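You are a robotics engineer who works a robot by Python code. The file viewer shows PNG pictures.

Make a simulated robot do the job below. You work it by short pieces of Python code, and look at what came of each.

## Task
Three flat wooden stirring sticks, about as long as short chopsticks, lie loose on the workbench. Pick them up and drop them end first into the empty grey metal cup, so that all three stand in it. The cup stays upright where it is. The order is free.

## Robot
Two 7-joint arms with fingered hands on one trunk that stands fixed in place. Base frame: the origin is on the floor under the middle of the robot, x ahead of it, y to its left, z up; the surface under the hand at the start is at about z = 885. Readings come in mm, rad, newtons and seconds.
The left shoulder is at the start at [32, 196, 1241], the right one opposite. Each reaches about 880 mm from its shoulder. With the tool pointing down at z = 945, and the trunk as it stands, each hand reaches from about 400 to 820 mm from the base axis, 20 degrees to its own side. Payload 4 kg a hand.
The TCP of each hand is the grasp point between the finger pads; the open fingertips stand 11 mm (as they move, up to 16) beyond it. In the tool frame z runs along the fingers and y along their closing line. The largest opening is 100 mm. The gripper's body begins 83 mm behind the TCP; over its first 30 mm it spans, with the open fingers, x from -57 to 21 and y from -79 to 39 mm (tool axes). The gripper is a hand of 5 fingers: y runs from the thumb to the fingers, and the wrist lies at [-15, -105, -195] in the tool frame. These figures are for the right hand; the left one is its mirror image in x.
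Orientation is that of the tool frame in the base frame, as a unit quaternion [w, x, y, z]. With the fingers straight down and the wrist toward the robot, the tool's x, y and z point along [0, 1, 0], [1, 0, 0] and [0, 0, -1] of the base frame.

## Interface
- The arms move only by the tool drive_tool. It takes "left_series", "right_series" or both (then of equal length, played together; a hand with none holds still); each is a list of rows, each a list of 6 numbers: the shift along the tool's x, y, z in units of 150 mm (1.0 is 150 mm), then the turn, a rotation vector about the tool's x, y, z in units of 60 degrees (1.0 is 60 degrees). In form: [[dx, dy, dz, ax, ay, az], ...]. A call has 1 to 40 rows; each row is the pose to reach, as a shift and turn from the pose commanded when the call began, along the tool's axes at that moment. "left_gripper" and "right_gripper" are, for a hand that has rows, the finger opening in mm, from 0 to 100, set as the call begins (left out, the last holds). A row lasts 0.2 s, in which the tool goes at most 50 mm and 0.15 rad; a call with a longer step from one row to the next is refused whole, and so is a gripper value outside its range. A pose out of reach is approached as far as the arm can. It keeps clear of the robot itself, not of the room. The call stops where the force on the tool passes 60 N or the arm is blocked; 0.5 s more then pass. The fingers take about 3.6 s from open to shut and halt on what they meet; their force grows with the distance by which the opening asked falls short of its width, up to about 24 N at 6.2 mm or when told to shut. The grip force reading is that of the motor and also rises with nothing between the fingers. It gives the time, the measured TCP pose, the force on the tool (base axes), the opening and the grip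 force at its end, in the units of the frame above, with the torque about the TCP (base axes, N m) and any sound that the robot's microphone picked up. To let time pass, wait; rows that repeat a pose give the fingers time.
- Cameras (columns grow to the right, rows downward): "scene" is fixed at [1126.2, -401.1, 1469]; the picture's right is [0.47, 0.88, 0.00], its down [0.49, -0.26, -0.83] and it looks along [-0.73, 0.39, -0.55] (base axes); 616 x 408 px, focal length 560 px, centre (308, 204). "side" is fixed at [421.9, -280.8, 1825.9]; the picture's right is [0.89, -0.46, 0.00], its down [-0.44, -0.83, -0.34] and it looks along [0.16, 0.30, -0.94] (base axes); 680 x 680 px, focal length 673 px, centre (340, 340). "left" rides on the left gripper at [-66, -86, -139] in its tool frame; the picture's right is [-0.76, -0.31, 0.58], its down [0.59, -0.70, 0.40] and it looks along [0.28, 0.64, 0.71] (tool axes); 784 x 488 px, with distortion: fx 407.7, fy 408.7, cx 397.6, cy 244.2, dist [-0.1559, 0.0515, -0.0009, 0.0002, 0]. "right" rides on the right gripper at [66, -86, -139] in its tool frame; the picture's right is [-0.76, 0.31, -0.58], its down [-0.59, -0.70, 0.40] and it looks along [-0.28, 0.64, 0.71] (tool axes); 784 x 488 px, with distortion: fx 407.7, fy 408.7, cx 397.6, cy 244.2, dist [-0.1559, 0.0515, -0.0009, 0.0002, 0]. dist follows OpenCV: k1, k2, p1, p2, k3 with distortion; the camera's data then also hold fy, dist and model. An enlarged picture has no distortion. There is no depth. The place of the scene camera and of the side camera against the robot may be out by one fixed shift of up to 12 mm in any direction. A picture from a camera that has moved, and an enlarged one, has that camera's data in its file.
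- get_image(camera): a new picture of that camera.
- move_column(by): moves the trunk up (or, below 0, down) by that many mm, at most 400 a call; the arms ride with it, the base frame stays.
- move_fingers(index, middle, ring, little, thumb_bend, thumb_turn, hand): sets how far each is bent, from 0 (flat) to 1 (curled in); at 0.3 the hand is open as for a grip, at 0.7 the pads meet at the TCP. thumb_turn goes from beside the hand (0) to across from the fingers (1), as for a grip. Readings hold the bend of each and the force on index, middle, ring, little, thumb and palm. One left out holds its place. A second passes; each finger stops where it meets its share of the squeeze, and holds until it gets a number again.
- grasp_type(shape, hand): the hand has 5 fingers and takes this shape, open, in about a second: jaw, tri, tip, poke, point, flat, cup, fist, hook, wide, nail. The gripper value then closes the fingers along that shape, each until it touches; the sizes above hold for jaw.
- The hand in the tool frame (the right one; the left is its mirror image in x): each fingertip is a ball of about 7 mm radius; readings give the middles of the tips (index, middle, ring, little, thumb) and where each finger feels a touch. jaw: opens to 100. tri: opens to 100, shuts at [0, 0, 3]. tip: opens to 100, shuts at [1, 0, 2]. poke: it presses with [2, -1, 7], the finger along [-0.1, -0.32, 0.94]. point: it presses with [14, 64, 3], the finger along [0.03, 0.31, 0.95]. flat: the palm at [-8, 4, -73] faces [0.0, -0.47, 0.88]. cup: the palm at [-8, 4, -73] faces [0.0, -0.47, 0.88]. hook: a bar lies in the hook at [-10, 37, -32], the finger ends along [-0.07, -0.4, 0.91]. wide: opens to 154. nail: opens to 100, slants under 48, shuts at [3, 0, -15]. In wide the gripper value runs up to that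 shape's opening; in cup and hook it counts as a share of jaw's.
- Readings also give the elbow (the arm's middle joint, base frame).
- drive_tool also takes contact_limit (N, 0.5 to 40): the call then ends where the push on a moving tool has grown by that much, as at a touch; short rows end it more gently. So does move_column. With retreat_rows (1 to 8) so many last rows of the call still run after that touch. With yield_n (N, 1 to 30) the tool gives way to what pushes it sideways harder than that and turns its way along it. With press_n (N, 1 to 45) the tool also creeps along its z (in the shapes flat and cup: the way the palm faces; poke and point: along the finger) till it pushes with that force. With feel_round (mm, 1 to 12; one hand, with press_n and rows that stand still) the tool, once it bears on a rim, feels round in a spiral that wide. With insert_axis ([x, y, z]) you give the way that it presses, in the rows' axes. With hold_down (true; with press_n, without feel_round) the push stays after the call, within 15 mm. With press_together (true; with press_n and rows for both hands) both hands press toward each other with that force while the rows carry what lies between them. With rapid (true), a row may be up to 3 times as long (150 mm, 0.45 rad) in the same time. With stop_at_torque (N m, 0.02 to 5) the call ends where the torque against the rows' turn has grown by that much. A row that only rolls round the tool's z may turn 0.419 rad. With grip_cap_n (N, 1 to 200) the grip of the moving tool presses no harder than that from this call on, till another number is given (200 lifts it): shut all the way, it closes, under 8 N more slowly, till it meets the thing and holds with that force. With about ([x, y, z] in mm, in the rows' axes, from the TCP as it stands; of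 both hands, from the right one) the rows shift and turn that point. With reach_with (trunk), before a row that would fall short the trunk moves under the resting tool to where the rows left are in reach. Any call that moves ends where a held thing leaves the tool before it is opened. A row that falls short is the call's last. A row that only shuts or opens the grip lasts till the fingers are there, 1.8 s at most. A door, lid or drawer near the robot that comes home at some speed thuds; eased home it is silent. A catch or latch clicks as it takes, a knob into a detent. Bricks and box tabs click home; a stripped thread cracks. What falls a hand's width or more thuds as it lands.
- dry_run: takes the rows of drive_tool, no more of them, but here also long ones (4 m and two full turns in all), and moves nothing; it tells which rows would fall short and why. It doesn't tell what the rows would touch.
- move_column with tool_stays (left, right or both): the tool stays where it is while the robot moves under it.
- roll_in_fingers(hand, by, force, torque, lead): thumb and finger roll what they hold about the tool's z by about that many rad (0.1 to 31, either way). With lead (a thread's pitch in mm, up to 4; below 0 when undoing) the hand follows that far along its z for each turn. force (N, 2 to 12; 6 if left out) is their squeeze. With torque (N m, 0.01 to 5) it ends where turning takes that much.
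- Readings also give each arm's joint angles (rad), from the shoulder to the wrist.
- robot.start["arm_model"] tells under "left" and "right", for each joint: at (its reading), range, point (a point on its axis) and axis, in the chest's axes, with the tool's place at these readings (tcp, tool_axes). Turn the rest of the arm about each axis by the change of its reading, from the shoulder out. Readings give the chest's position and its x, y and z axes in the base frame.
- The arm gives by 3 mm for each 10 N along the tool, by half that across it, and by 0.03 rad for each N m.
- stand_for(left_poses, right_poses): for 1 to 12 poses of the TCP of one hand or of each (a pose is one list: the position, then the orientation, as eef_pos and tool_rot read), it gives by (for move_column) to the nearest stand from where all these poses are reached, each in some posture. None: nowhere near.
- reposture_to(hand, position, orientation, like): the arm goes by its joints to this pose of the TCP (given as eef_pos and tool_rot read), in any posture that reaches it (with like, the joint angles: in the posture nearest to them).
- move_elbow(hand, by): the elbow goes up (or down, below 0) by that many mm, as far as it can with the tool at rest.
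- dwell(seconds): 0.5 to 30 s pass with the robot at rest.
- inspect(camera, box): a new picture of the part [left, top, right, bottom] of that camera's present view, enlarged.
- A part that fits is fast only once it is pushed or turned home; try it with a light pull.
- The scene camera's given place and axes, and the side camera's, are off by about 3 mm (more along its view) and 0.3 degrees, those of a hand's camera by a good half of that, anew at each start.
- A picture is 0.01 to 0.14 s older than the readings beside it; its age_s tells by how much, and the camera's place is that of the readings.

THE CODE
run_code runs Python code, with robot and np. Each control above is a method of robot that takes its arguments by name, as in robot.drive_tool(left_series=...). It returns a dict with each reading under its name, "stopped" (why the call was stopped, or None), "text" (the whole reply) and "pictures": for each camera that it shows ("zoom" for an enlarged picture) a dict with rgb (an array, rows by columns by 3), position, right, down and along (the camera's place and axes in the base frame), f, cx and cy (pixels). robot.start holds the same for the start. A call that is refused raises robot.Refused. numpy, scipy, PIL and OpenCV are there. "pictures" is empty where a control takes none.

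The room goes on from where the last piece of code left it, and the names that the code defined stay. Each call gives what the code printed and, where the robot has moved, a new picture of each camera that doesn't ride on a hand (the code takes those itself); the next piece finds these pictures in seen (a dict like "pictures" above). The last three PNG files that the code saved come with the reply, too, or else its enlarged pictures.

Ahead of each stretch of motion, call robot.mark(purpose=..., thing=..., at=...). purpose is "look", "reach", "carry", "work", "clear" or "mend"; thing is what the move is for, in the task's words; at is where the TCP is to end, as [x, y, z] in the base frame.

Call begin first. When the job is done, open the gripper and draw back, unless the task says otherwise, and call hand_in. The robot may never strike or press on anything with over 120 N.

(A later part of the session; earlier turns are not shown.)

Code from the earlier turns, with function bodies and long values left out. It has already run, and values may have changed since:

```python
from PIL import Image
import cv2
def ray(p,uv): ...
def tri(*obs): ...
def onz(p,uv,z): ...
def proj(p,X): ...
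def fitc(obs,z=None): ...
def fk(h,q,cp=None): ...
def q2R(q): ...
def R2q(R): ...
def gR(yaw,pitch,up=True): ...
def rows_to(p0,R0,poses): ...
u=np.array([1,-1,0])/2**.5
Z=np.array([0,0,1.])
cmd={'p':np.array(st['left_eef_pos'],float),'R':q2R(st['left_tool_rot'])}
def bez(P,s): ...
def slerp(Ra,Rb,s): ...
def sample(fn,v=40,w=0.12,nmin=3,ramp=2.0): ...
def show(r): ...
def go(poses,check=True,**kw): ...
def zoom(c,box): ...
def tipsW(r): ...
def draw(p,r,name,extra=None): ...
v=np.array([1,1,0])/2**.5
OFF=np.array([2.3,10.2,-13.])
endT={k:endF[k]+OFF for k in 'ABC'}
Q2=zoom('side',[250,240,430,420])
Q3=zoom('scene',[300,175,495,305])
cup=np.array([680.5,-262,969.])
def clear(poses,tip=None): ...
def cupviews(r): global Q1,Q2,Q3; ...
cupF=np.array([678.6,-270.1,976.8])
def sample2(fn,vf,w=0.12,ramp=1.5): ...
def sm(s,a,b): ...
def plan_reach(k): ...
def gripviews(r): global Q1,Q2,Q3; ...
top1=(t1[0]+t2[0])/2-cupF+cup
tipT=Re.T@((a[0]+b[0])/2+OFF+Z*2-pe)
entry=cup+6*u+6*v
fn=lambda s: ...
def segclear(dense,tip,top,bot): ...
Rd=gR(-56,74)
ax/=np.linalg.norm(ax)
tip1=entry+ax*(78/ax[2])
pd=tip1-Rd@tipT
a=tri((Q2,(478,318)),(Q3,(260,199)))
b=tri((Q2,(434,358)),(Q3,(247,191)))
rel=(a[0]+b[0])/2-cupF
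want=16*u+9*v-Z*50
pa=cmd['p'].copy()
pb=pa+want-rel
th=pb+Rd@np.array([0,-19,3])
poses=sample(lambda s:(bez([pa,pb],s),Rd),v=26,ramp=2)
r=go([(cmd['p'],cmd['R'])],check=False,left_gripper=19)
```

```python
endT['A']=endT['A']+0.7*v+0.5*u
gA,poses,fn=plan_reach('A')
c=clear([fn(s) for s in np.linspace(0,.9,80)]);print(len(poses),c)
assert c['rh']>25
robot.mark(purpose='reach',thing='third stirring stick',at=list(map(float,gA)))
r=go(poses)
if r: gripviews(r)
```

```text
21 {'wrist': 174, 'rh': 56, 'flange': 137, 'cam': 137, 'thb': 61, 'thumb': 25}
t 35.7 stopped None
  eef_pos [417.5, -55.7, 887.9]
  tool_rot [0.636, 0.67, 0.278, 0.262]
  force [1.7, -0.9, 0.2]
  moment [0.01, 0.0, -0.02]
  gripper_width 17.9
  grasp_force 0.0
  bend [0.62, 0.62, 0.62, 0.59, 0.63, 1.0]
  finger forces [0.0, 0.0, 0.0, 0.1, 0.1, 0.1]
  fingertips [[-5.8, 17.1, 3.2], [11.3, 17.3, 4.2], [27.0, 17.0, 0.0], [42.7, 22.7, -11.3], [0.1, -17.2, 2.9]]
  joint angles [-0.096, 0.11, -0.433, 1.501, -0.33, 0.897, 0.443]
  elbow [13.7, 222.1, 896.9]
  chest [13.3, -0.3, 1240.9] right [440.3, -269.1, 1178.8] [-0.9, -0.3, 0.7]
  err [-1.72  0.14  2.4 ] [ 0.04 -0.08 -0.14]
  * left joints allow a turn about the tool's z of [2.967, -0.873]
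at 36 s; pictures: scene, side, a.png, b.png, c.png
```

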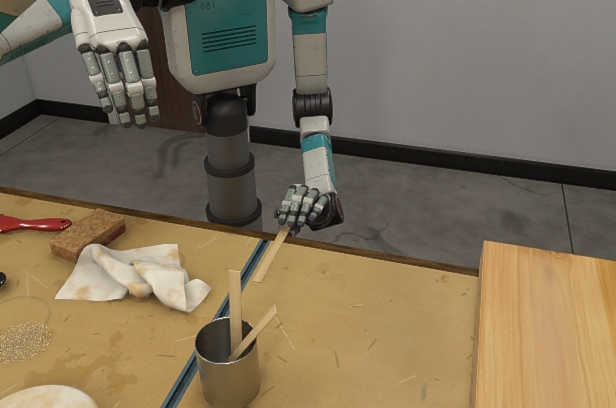

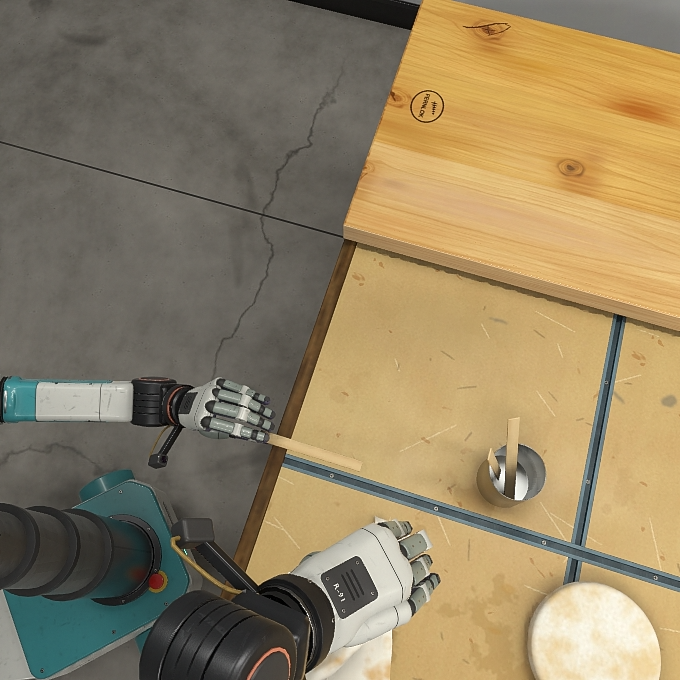

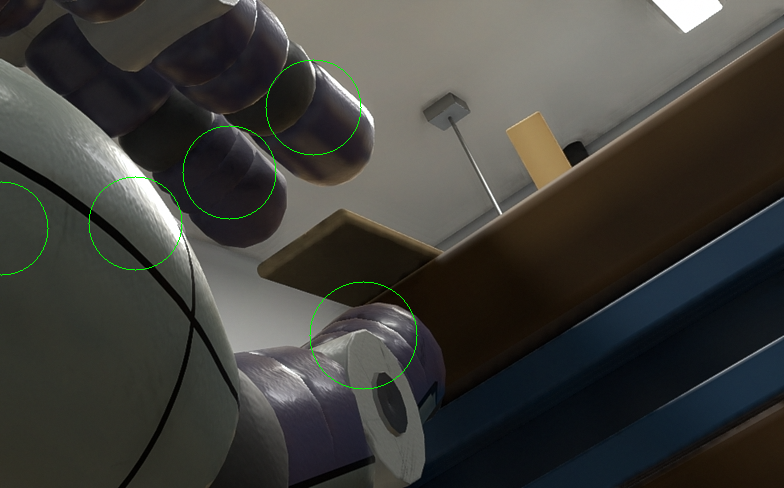

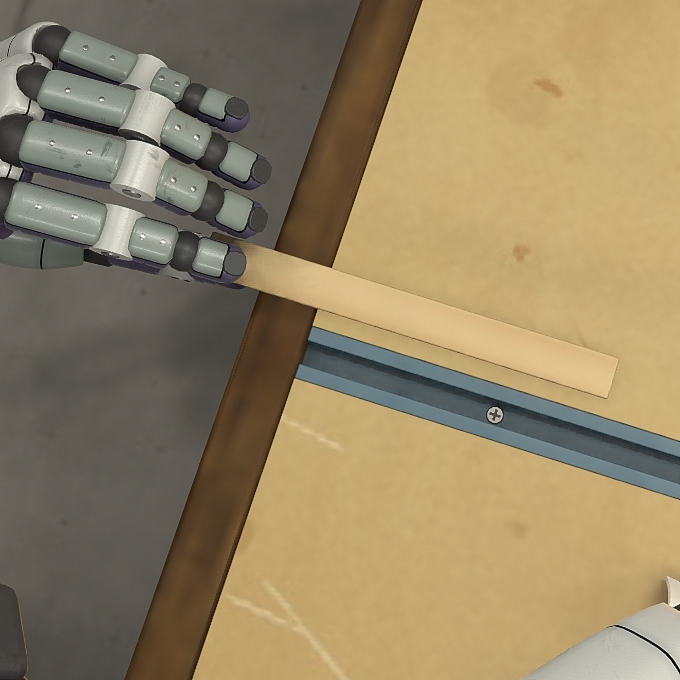

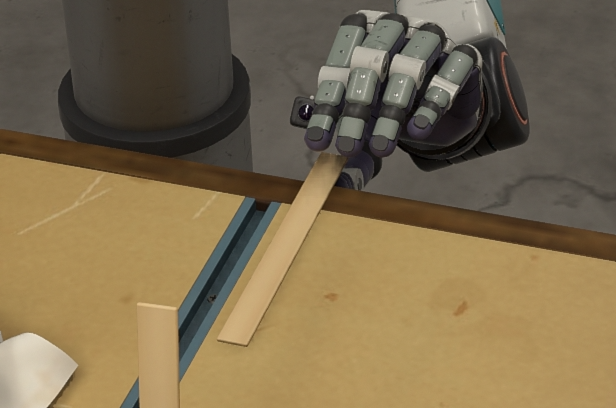

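```python
r=go([(cmd['p'],cmd['R'])],check=False,left_gripper=0,grip_cap_n=12)
gripviews(r)
C2=zoom('side',[450,400,570,520]);C3=zoom('scene',[130,260,350,408])
Image.fromarray(np.hstack([Q2['rgb'],C2['rgb']])).save('b.png');Image.fromarray(np.hstack([Q3['rgb'],C3['rgb']])).save('c.png')
```

```text
t 37.0 stopped None
  eef_pos [417.3, -55.4, 887.8]
  tool_rot [0.636, 0.671, 0.278, 0.262]
  force [0.1, 0.0, 0.4]
  moment [-0.04, -0.03, -0.03]
  gripper_width 0.3
  grasp_force 7.1
  bend [0.7, 0.71, 0.71, 0.56, 0.7, 1.0]
  finger forces [0.5, 0.1, 0.0, 0.1, 0.6, 0.0]
  fingertips [[-5.6, 7.8, 1.9], [11.1, 2.8, 3.6], [26.6, 4.2, 0.8], [43.2, 27.4, -10.9], [-0.3, -6.5, 2.7]]
  joint angles [-0.096, 0.112, -0.433, 1.501, -0.33, 0.895, 0.445]
  elbow [13.7, 222.1, 896.9]
  chest [13.2, -0.3, 1240.9] right [440.2, -268.9, 1178.9] [-0.6, 0.0, -0.4]
  err [-1.92  0.44  2.3 ] [ 0.12 -0.11 -0.11]
  * left_mean force [-0.18, -0.13, 0.0]
  * left_touch [[-4.0, 2.1, 3.3], None, None, None, [-0.6, -0.4, 3.0]]
  * right_mean force [0.01, -0.03, 0.08]
  * left joints allow a turn about the tool's z of [2.967, -0.873]
at 37 s; pictures: scene, side, a.png, b.png, c.png
```

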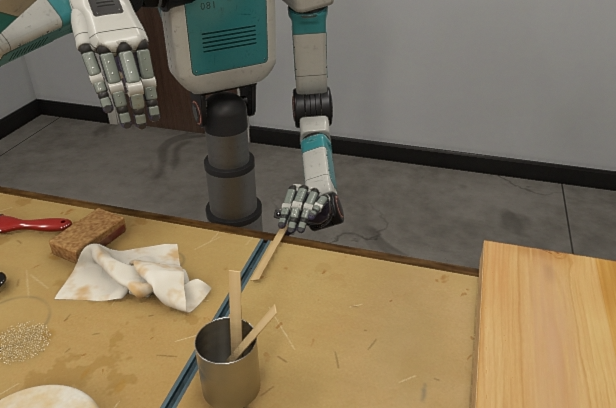

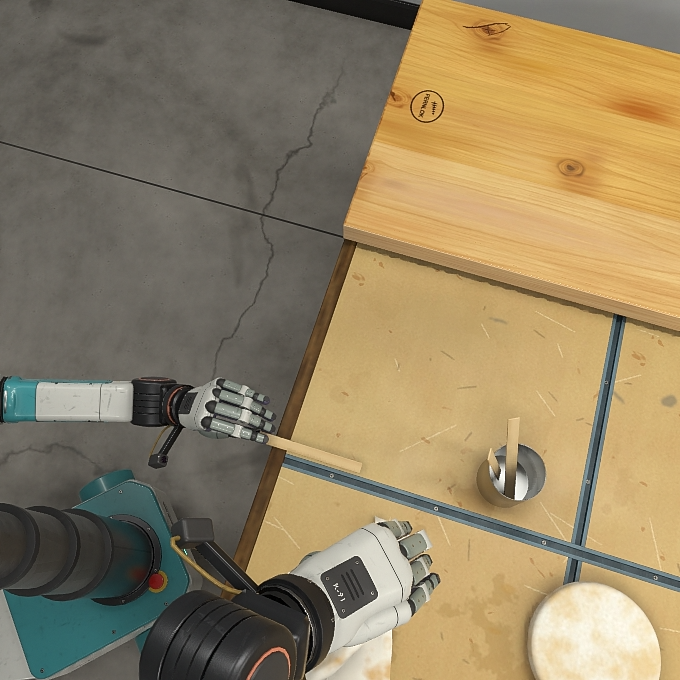

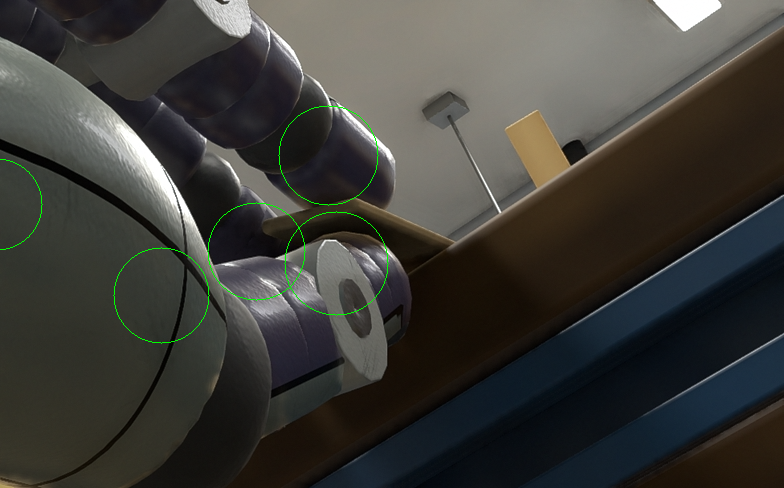

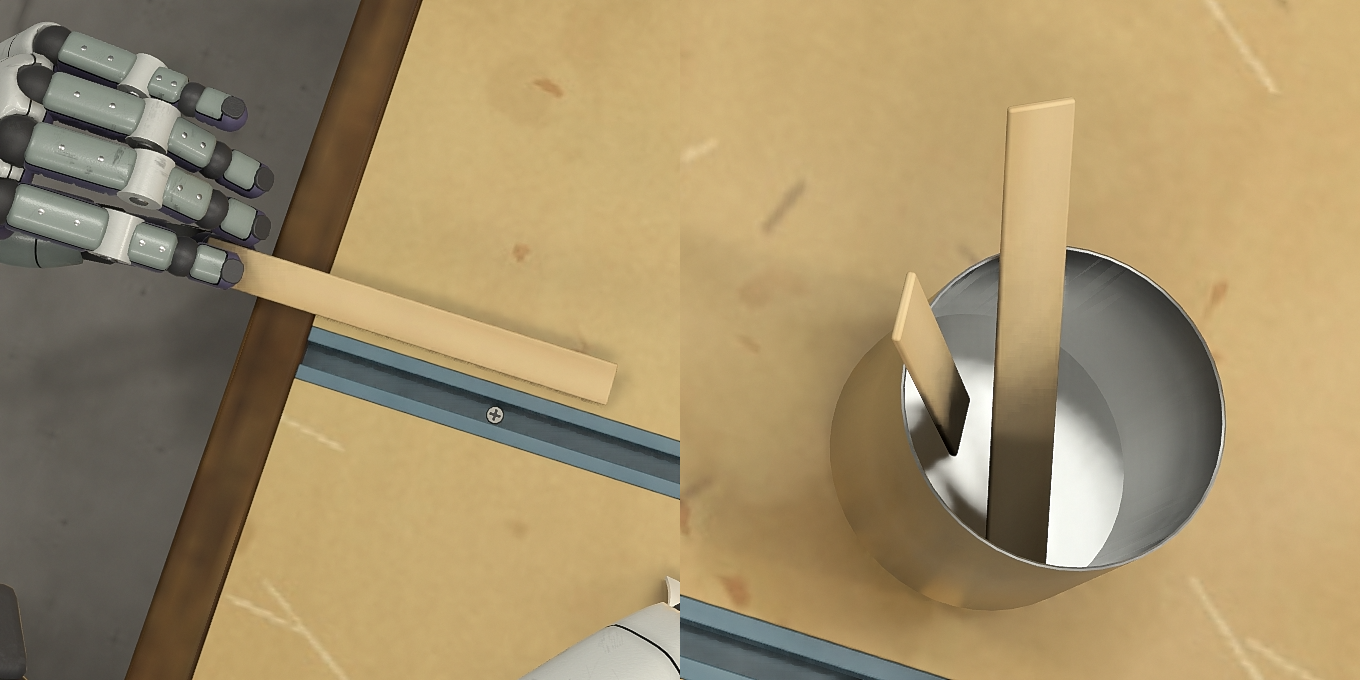

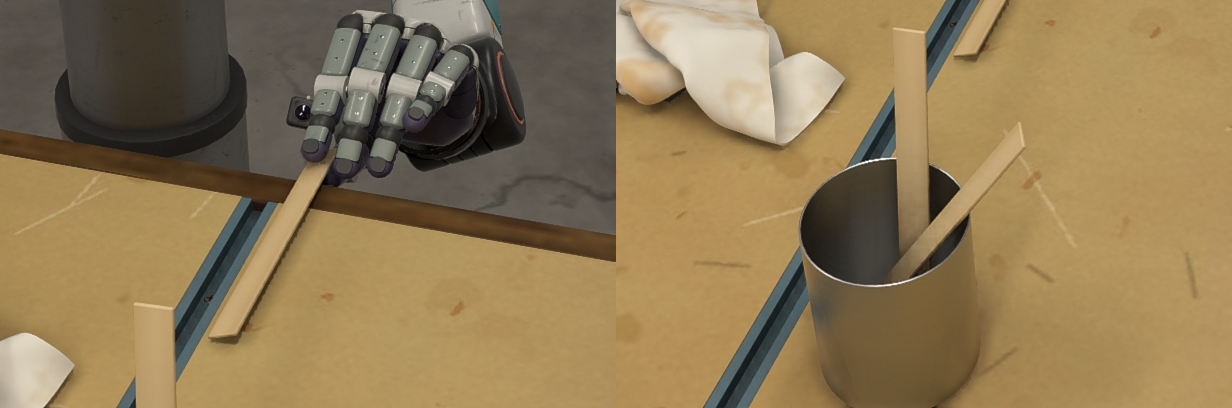

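```python
r=robot.dwell(seconds=0.5);show(r)
gripviews(r)
```

```text
t 37.5 stopped None
  eef_pos [417.3, -55.4, 887.8]
  tool_rot [0.636, 0.67, 0.279, 0.263]
  force [0.0, 1.1, 0.0]
  moment [-0.03, 0.0, 0.02]
  gripper_width 0.3
  grasp_force 11.9
  bend [0.7, 0.72, 0.72, 0.57, 0.7, 1.0]
  finger forces [5.9, 0.0, 0.1, 0.0, 8.7, 0.0]
  fingertips [[-6.0, 9.1, 2.1], [11.7, 1.4, 2.8], [27.0, 0.3, 1.0], [42.8, 27.0, -11.1], [0.5, -2.0, 1.2]]
  joint angles [-0.096, 0.112, -0.433, 1.501, -0.33, 0.897, 0.445]
  elbow [13.7, 222.1, 896.9]
  chest [13.2, -0.3, 1240.9] right [440.2, -269.0, 1178.9] [0.3, 0.9, -0.2]
  err [-1.92  0.44  2.3 ] [ 0.04  0.07 -0.15]
  * left_mean force [0.0, 0.12, 0.0]
  * left_touch [[-4.3, 4.4, 2.7], None, None, None, [1.1, 2.4, 1.8]]
  * right_mean force [-0.12, 0.52, -0.05]
at 37 s; pictures: scene, side, a.png, b.png, c.png
```

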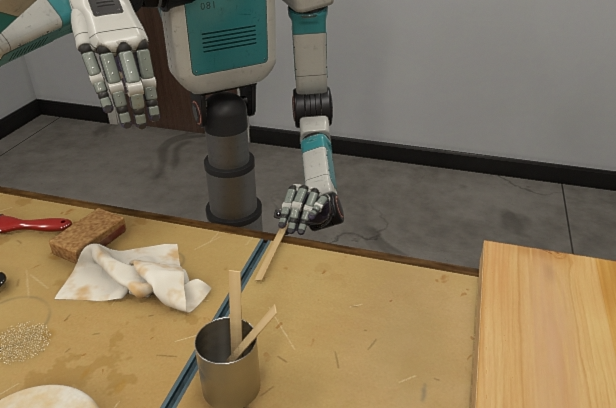

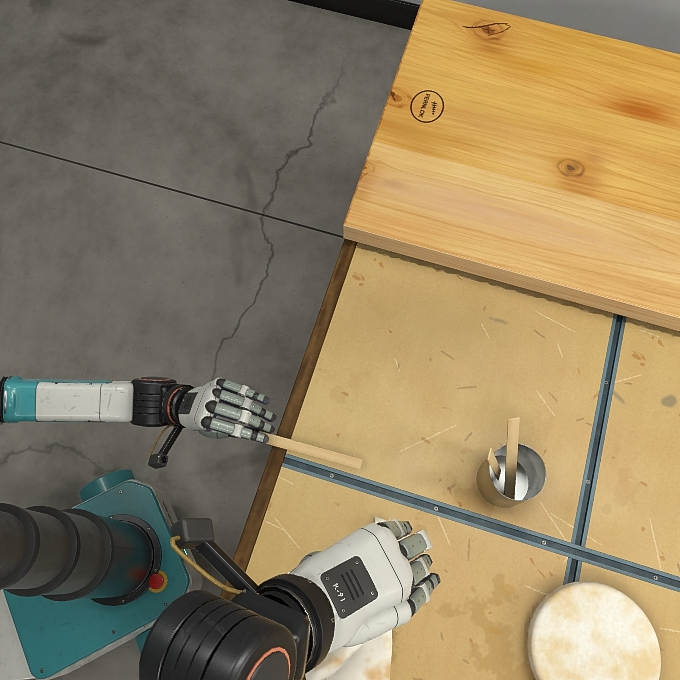

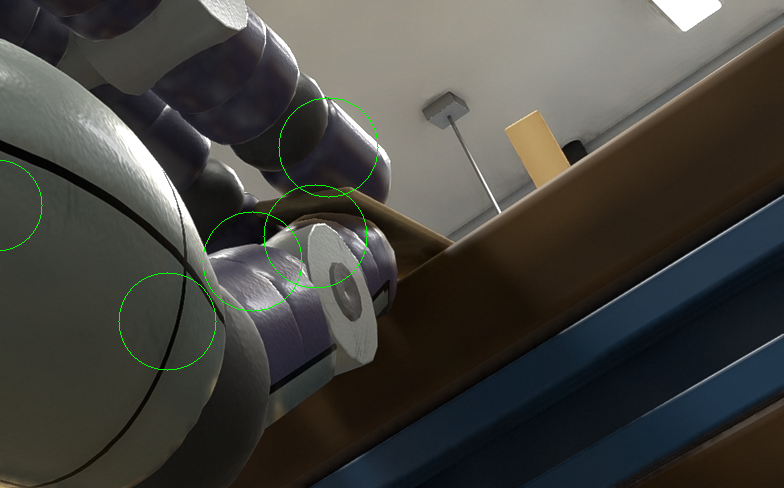

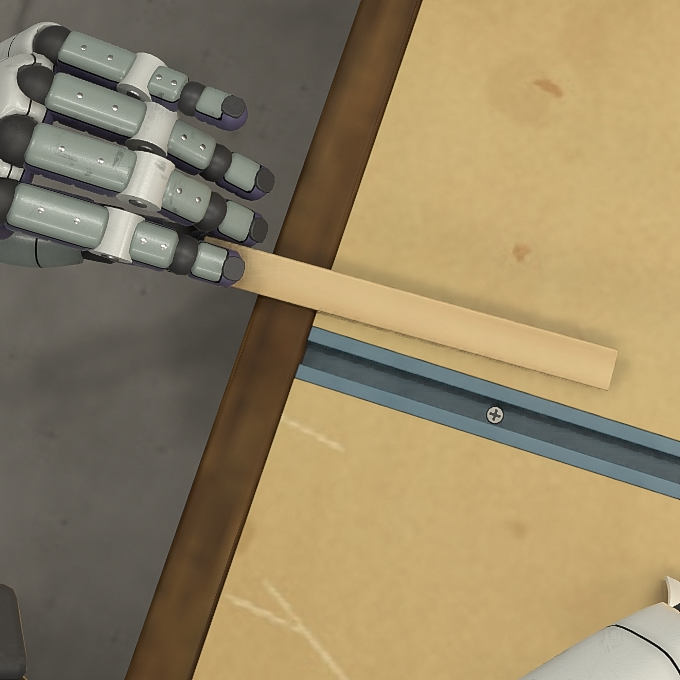

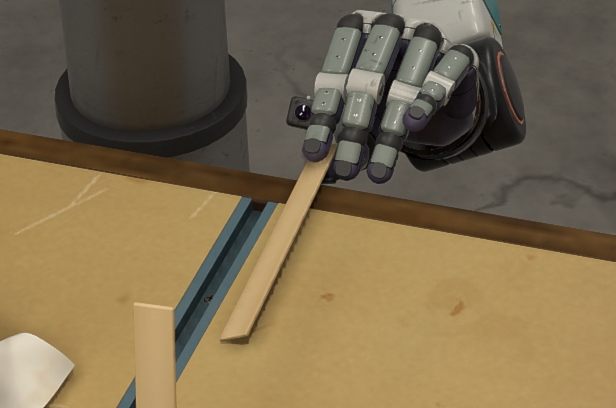

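```python
pe=np.array(r['left_eef_pos']);Re=q2R(r['left_tool_rot'])
a=tri((Q2,(617,350)),(Q3,(248,335)));b=tri((Q2,(609,390)),(Q3,(221,339)))
tipT=Re.T@((a[0]+b[0])/2+OFF+Z*3-pe);print(tipT)
tipT=tipT+np.array([2,-4,0])
t1=tri((C2,(222,305)),(C3,(293,30)));t2=tri((C2,(361,104)),(C3,(407,134)));print(t1,t2)
top1=t1[0]-cupF+cup;bot1=onz(C2,(282,428),895)-cupF+cup
top2=t2[0]-cupF+cup
o,d=ray(C2,(337,550));o2,d2=ray(C3,(407,134));o3,d3=ray(C3,(283,278));n=np.cross(d2,d3)
m2=o+d*((o2-o)@n)/(d@n)-cupF+cup;bot2=top2+(m2-top2)/np.linalg.norm(m2-top2)*148
for nm,X in (('top1',top1),('bot1',bot1),('top2',top2),('bot2',bot2)): print(nm,X,(X-cup)@u,(X-cup)@v)
Rd=gR(-56,77);ud=gR(-56,0)[:,2]
ax=Rd@(tipT-np.array([-2,3,2]));ax/=np.linalg.norm(ax);print('axis',ax,ax@u,ax@v)
entry=cup+8*u-3*v
tip1=entry+ax*(82/ax[2]);pd=tip1-Rd@tipT;print(tip1,pd)
pa,Ra=cmd['p'].copy(),cmd['R'].copy()
fn=lambda s:(bez([pa,pa+Z*90,pa+Z*150+v*50+u*20,pd-ud*110+Z*10+v*15,pd],s),slerp(Ra,Rd,sm(s,.05,1.0)))
dense=[fn(s) for s in np.linspace(0,1,100)]
poses=sample2(fn,lambda a,b:min(38,14+a*.4,18+b*.4),w=0.115);print(len(poses),clear(dense[5:],tipT),segclear(dense,tipT,top1,bot1),segclear(dense,tipT,top2,bot2))
ins=[(pd+ax*t,Rd) for t in np.linspace(0,133,20)]
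print(segclear(ins,tipT,top1,bot1),segclear(ins,tipT,top2,bot2))
print(robot.dry_run(left_series=rows_to(cmd['p'],cmd['R'],poses+[ins[-1]]))['text'])
```

```text
[  4.43   7.64 139.99]
(array([ 640.96, -238.64, 1040.16]), [0.56, 0.56]) (array([ 697.56, -213.51, 1016.21]), [0.17, 0.17])
top1 [ 642.86 -230.54 1032.36] -48.85954226241341 -4.373340073564209
bot1 [ 680.56 -254.19  887.2 ] -5.482155170382986 5.56593190393026
top2 [ 699.46 -205.41 1008.41] -26.605389455847433 53.42149759546478
bot2 [ 672.46 -289.79  889.86] 13.963564500006528 -25.336189579533627
axis [ 0.18 -0.16 -0.97] 0.23650586616931676 0.016183271189559572
[ 668.95 -256.63 1051.  ] [ 644.02 -231.18 1186.58]
17 {'wrist': 142, 'rh': 72, 'flange': 104, 'cam': 106, 'thb': 30, 'thumb': -5, 'tip_table': 15, 'tip_cup': 79} 18.70384951014907 65.87702521739017
34.38133423196243 16.139835750567226
every row is in reach
left fingertips at the last pose, as now bent (base frame): [[668.0, -263.0, 1058.0], [677.0, -247.0, 1055.0], [690.0, -237.0, 1057.0], [716.0, -247.0, 1074.0], [667.0, -251.0, 1055.0]]
at 37 s; pictures: scene, side
```

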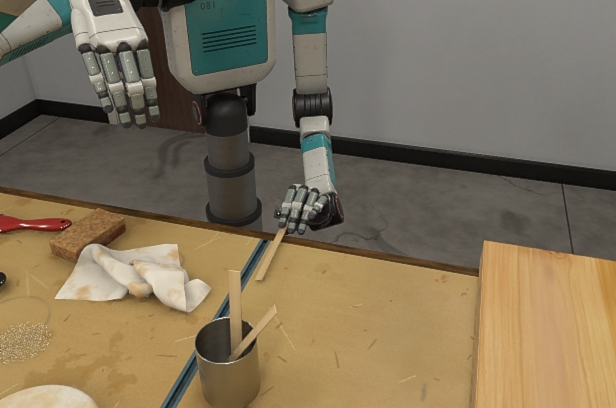

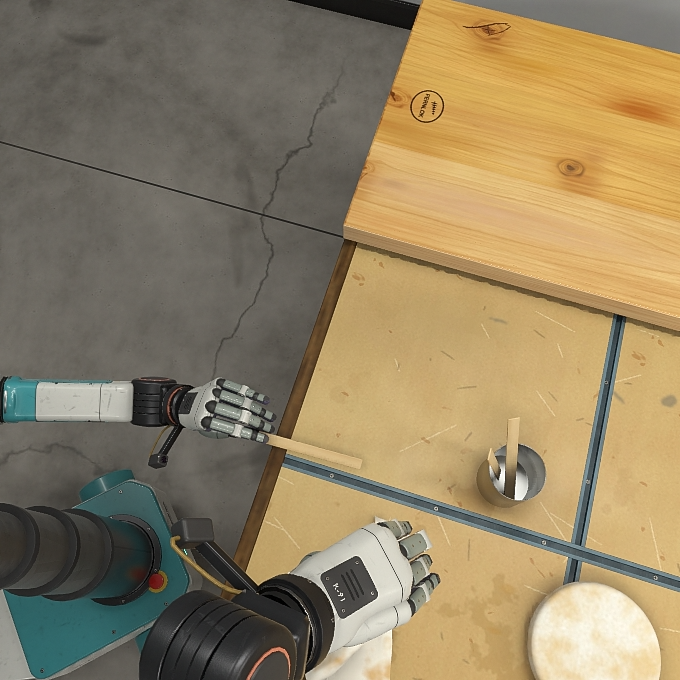

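```python
entry=cup+8*u+2*v
tip1=entry+ax*(84/ax[2]);pd=tip1-Rd@tipT
poses=sample2(fn,lambda a,b:min(38,14+a*.4,18+b*.4),w=0.115)
robot.mark(purpose='carry',thing='third stirring stick',at=list(map(float,pd)))
r=go(poses)
cupviews(r)
```

```text
t 41.3 stopped None
  eef_pos [647.9, -227.9, 1187.8]
  tool_rot [0.107, 0.951, 0.289, 0.033]
  force [-0.2, 0.7, -0.3]
  moment [0.01, 0.03, -0.01]
  gripper_width 0.3
  grasp_force 11.5
  bend [0.7, 0.72, 0.72, 0.63, 0.7, 1.0]
  finger forces [9.3, 0.0, 0.0, 0.1, 13.6, 0.0]
  fingertips [[-6.1, 7.3, 1.9], [11.7, 1.4, 2.8], [27.0, 0.3, 1.0], [41.7, 19.2, -10.9], [1.1, -3.1, 2.1]]
  joint angles [1.77, -0.098, -1.459, 0.817, 1.67, -0.878, -0.066]
  elbow [366.3, 133.8, 1299.5]
  chest [13.4, -0.3, 1241.5] right [440.5, -269.0, 1178.7] [-0.5, -0.6, 0.2]
  err [ 0.71 -0.58 -0.78] [0.14 0.01 0.19]
  * left_touch [[-1.8, 3.3, 1.9], None, None, None, [1.7, 0.9, 1.3]]
  * left joints allow a turn about the tool's z of [0.349, -1.222]
at 41 s; pictures: scene, side, a.png, b.png, c.png
```

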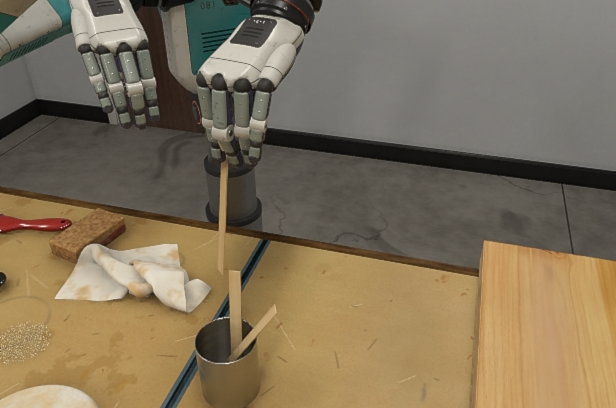

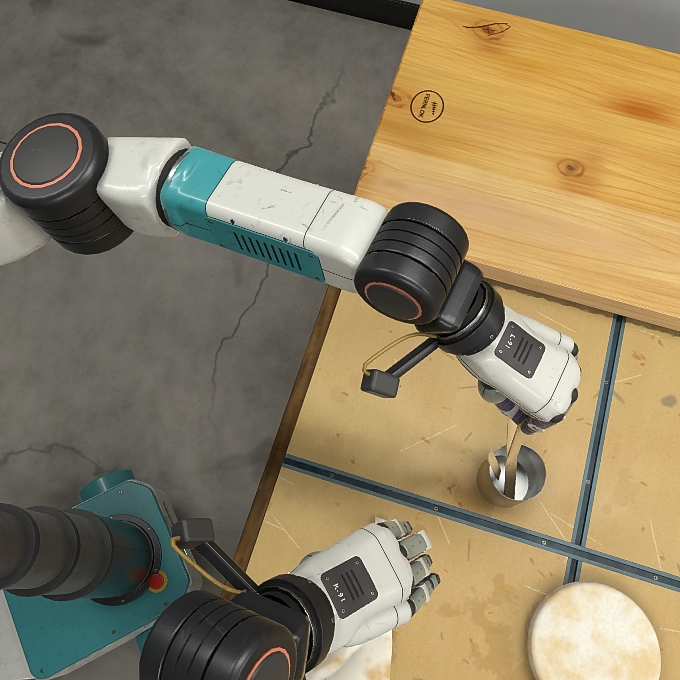

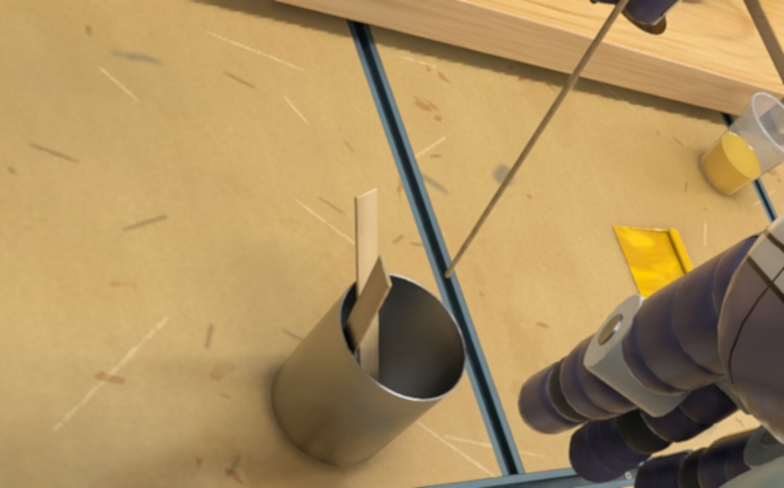

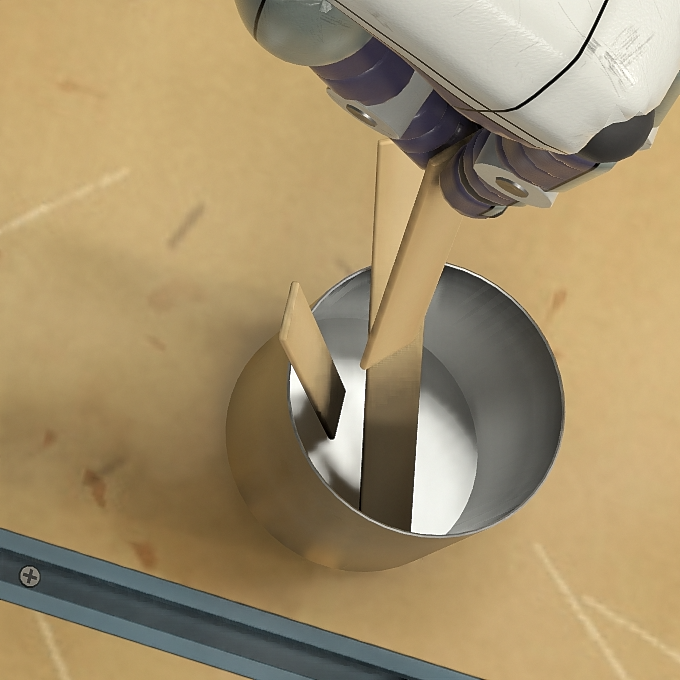

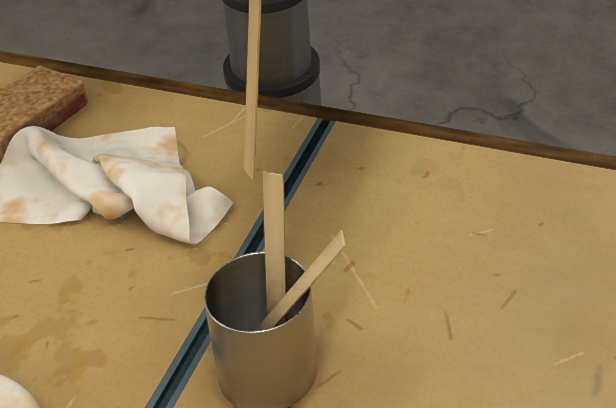

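```python
pe=np.array(r['left_eef_pos']);Re=q2R(r['left_tool_rot'])
a=tri((Q2,(419,335)),(Q3,(253,179)));b=tri((Q2,(364,369)),(Q3,(244,171)));print(a,b)
rel=(a[0]+b[0])/2-cupF;print('tip rel cup',rel,rel@u,rel@v)
tipT=Re.T@(cup+rel-pe);print(tipT)
want=cup+17*u+4*v-Z*50
Ra=cmd['R'].copy();Rb=gR(-54,69);ta=cmd['p']+Ra@tipT
def fn(s):
    R=slerp(Ra,Rb,sm(s,0,.7));t=bez([ta,cup+10*u+4*v+Z*45,want],s);return t-R@tipT,R
dense=[fn(s) for s in np.linspace(0,1,60)]
pb=dense[-1][0];print(pb,Rb@tipT,segclear(dense,tipT,top1,bot1),segclear(dense,tipT,top2,bot2),np.linalg.norm(pb+Rb@np.array([0,-19,3])-top1))
poses=sample(fn,v=26,ramp=2)
print(robot.dry_run(left_series=rows_to(cmd['p'],cmd['R'],poses))['text'])
```

```text
(array([ 660.29, -258.96, 1057.69]), [0.59, 0.59]) (array([ 645.64, -259.81, 1053.93]), [0.81, 0.81])
tip rel cup [-25.64  10.72  79.01] -25.705083654603825 -10.549946922562455
[ -7.36  -8.38 141.46]
[ 676.1  -232.18 1054.07] [  19.25  -39.01 -135.07] 28.70372266656718 13.136870039696843 28.918779995203543
every row is in reach
left fingertips at the last pose, as now bent (base frame): [[675.0, -242.0, 1055.0], [686.0, -227.0, 1052.0], [698.0, -217.0, 1053.0], [718.0, -219.0, 1071.0], [675.0, -230.0, 1051.0]]
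at 41 s; pictures: scene, side
```

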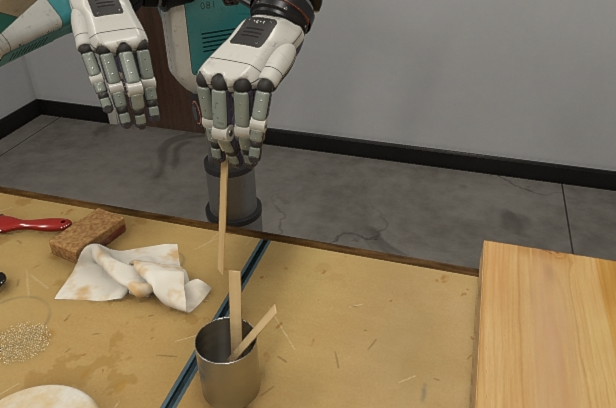

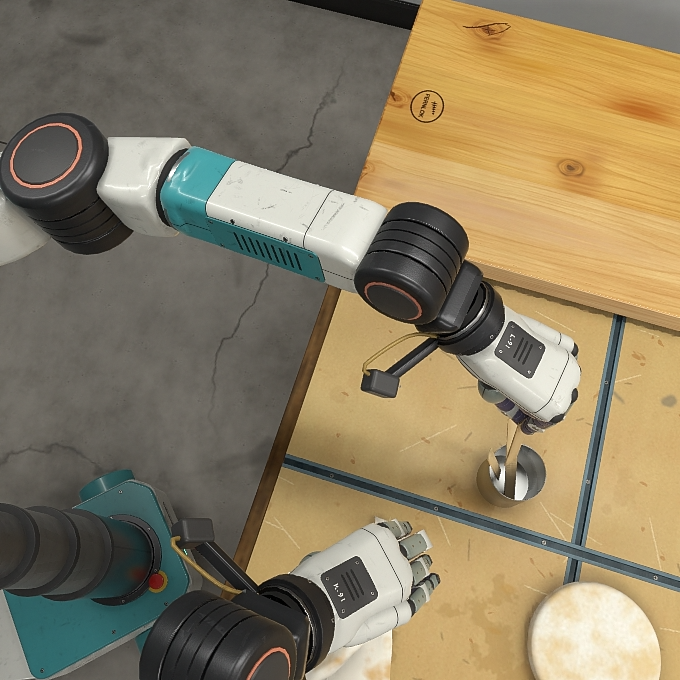

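```python
want=cup+17.5*u+8*v-Z*50
poses=sample(fn,v=26,ramp=2);pb=poses[-1][0]
robot.mark(purpose='carry',thing='third stirring stick',at=list(map(float,pb)))
r=go(poses)
cupviews(r)
```

```text
t 43.3 stopped None
  eef_pos [680.1, -229.1, 1054.6]
  tool_rot [0.172, 0.935, 0.304, 0.056]
  force [-0.7, -0.3, -0.5]
  moment [-0.01, 0.02, 0.02]
  gripper_width 0.3
  grasp_force 11.8
  bend [0.7, 0.72, 0.72, 0.63, 0.7, 1.0]
  finger forces [9.2, 0.0, 0.1, 0.0, 13.6, 0.0]
  fingertips [[-6.1, 7.3, 1.9], [11.7, 1.4, 2.8], [27.0, 0.3, 1.0], [41.7, 19.2, -10.9], [1.1, -3.1, 2.1]]
  joint angles [1.518, -0.061, -1.527, 0.841, 1.534, -0.538, -0.079]
  elbow [371.4, 143.1, 1211.2]
  chest [12.4, -1.2, 1241.4] right [440.3, -269.0, 1178.8] [0.8, -0.6, 0.0]
  err [0.82 0.61 0.53] [ 0.15  0.02 -0.02]
  * left_touch [[-2.8, 2.3, 1.5], None, None, None, [1.8, 0.9, 2.3]]
  * left joints allow a turn about the tool's z of [0.0, 0.0]
at 43 s; pictures: scene, side, a.png, b.png, c.png
```

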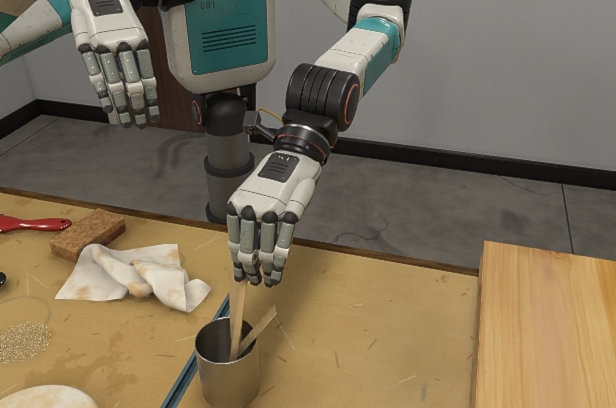

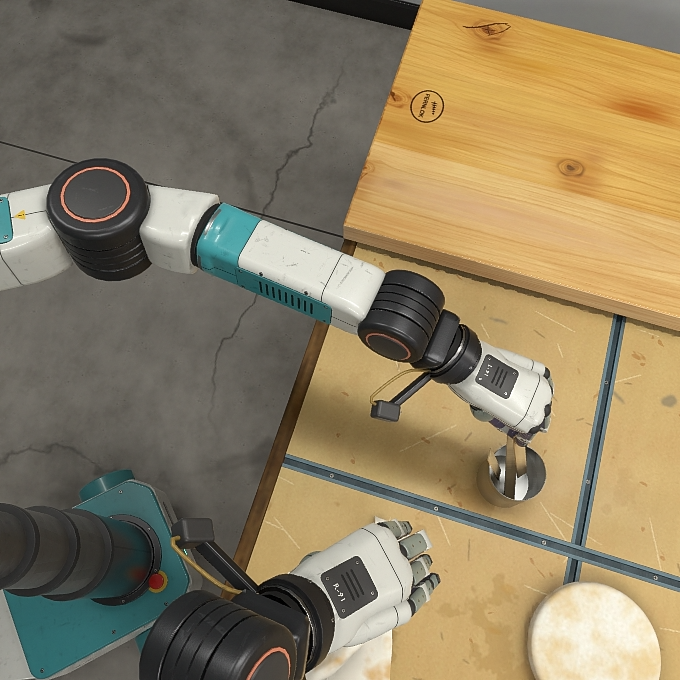

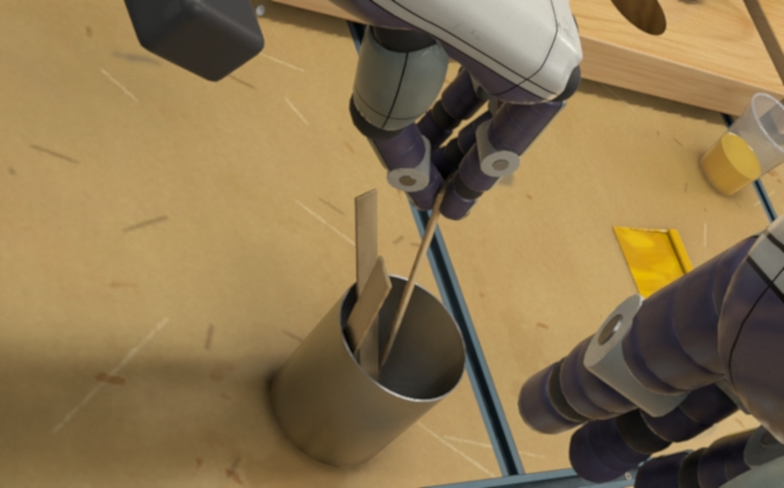

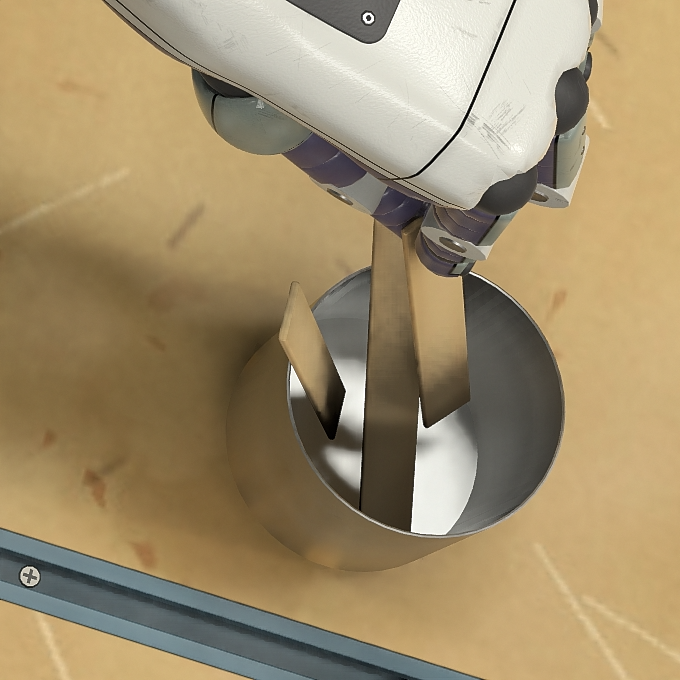

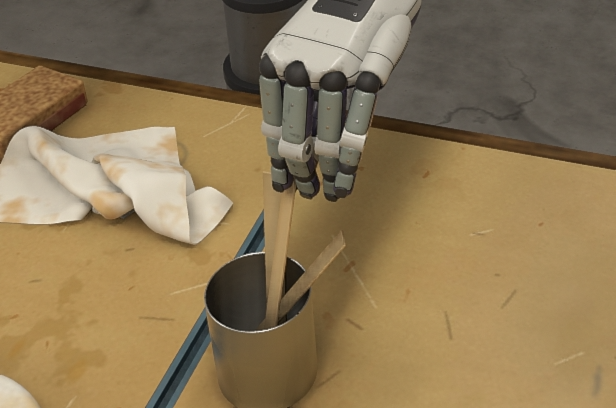

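```python
robot.mark(purpose='clear',thing='third stirring stick',at=list(map(float,cmd['p'])))
r=go([(cmd['p'],cmd['R'])],check=False,left_gripper=19)
cupviews(r)
```

```text
t 45.2 stopped None
  eef_pos [680.1, -229.2, 1054.8]
  tool_rot [0.171, 0.936, 0.304, 0.057]
  force [-0.2, 0.1, -0.2]
  moment [-0.01, -0.02, 0.01]
  gripper_width 19.1
  grasp_force 0.0
  bend [0.61, 0.63, 0.62, 0.58, 0.62, 1.0]
  finger forces [0.0, 0.1, 0.1, 0.1, 0.1, 0.1]
  fingertips [[-6.0, 16.9, 3.6], [11.1, 16.3, 4.2], [26.9, 17.4, 1.2], [43.2, 25.2, -11.8], [0.0, -17.4, 3.8]]
  joint angles [1.518, -0.061, -1.527, 0.843, 1.532, -0.538, -0.079]
  elbow [371.4, 143.1, 1211.2]
  chest [12.4, -1.2, 1241.4] right [440.4, -269.0, 1178.8] [0.3, -0.6, -0.9]
  err [0.82 0.51 0.73] [0.24 0.15 0.04]
  * left_mean force [-0.05, -0.12, -0.06]
  * right_mean force [-0.25, -0.05, -0.17]
  * left joints allow a turn about the tool's z of [0.0, 0.0]
at 45 s; pictures: scene, side, a.png, b.png, c.png
```

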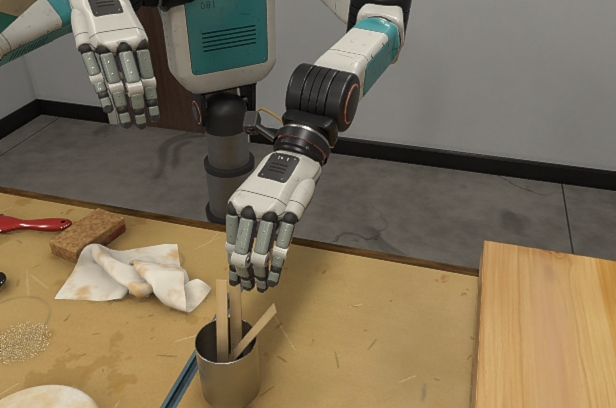

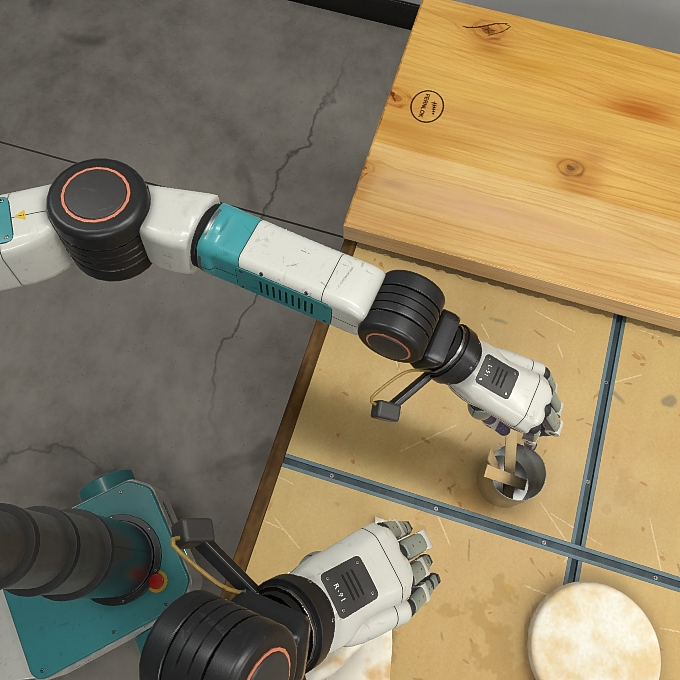

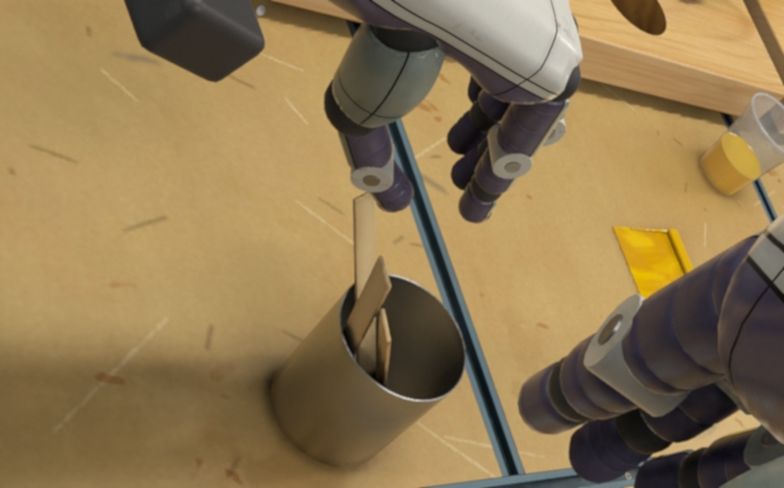

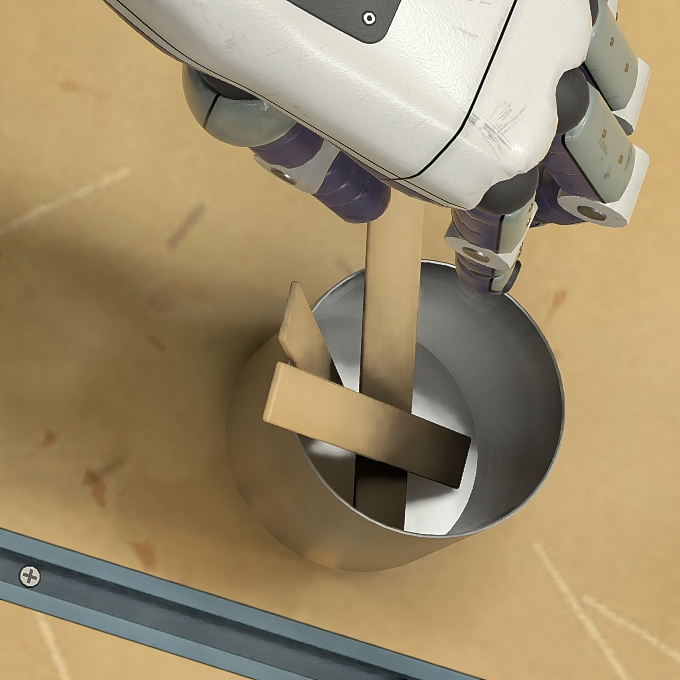

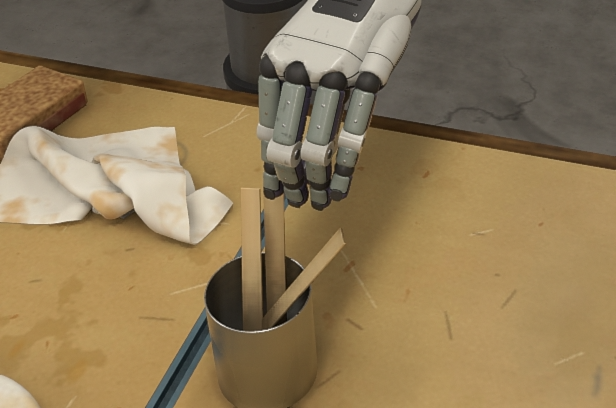

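```python
pa,Ra=cmd['p'].copy(),cmd['R'].copy();pb=np.array([600,-80,1190.])
poses=sample(lambda s:(bez([pa,pa+Z*110,pb],s),Ra),v=38,ramp=1.5)
robot.mark(purpose='clear',thing='grey metal cup',at=list(map(float,pb)))
r=go(poses,left_gripper=70)
C2=zoom('side',[450,400,570,520]);C3=zoom('scene',[130,260,350,408])
im=np.ascontiguousarray(C2['rgb']).copy()
for uv in proj(C2,np.array([cupF+35.7*np.array([np.cos(t),np.sin(t),0]) for t in np.linspace(0,6.28,24)])): cv2.circle(im,(int(uv[0]),int(uv[1])),2,(255,0,0),-1)
Image.fromarray(im).save('b.png');Image.fromarray(C3['rgb']).save('c.png')
```

```text
t 47.3 stopped None
  eef_pos [599.8, -79.6, 1190.4]
  tool_rot [0.172, 0.935, 0.304, 0.057]
  force [-0.2, 0.5, -0.9]
  moment [-0.01, 0.0, -0.02]
  gripper_width 69.9
  grasp_force 0.1
  bend [0.42, 0.42, 0.42, 0.43, 0.42, 0.99]
  finger forces [0.1, 0.1, 0.0, 0.0, 0.0, 0.0]
  fingertips [[-5.4, 42.0, 4.4], [10.9, 41.6, 3.8], [27.7, 42.0, 0.1], [42.2, 42.5, -15.5], [-0.1, -43.4, 3.3]]
  joint angles [1.768, 0.492, -1.518, 1.587, 1.492, -0.702, 0.255]
  elbow [345.0, 333.6, 1293.1]
  chest [12.7, -0.2, 1240.6] right [440.4, -268.9, 1179.0] [0.5, 1.2, -0.2]
  err [-0.2  0.4  0.4] [0.12 0.12 0.  ]
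  * left joints allow a turn about the tool's z of [1.571, -2.967]
at 47 s; pictures: scene, side, b.png, c.png
```

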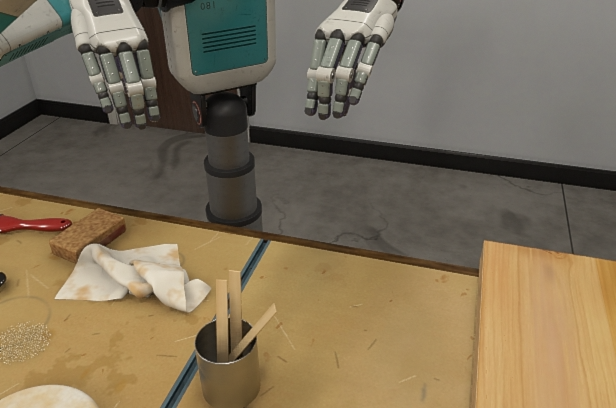

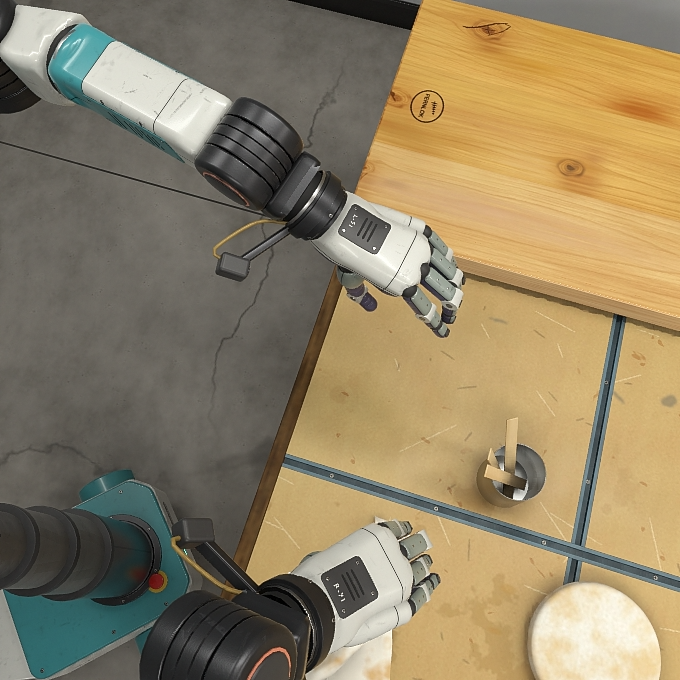

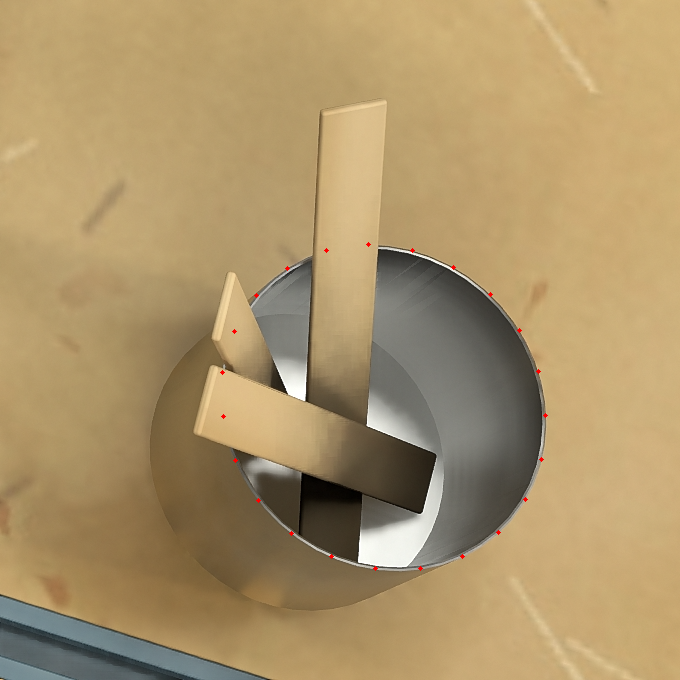

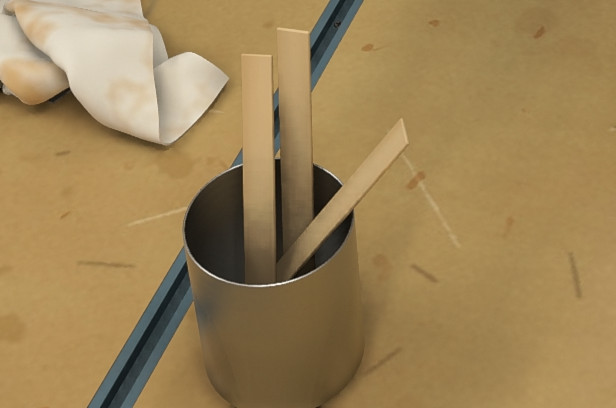

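Request:
hand_in()

```text
Handed in.
```

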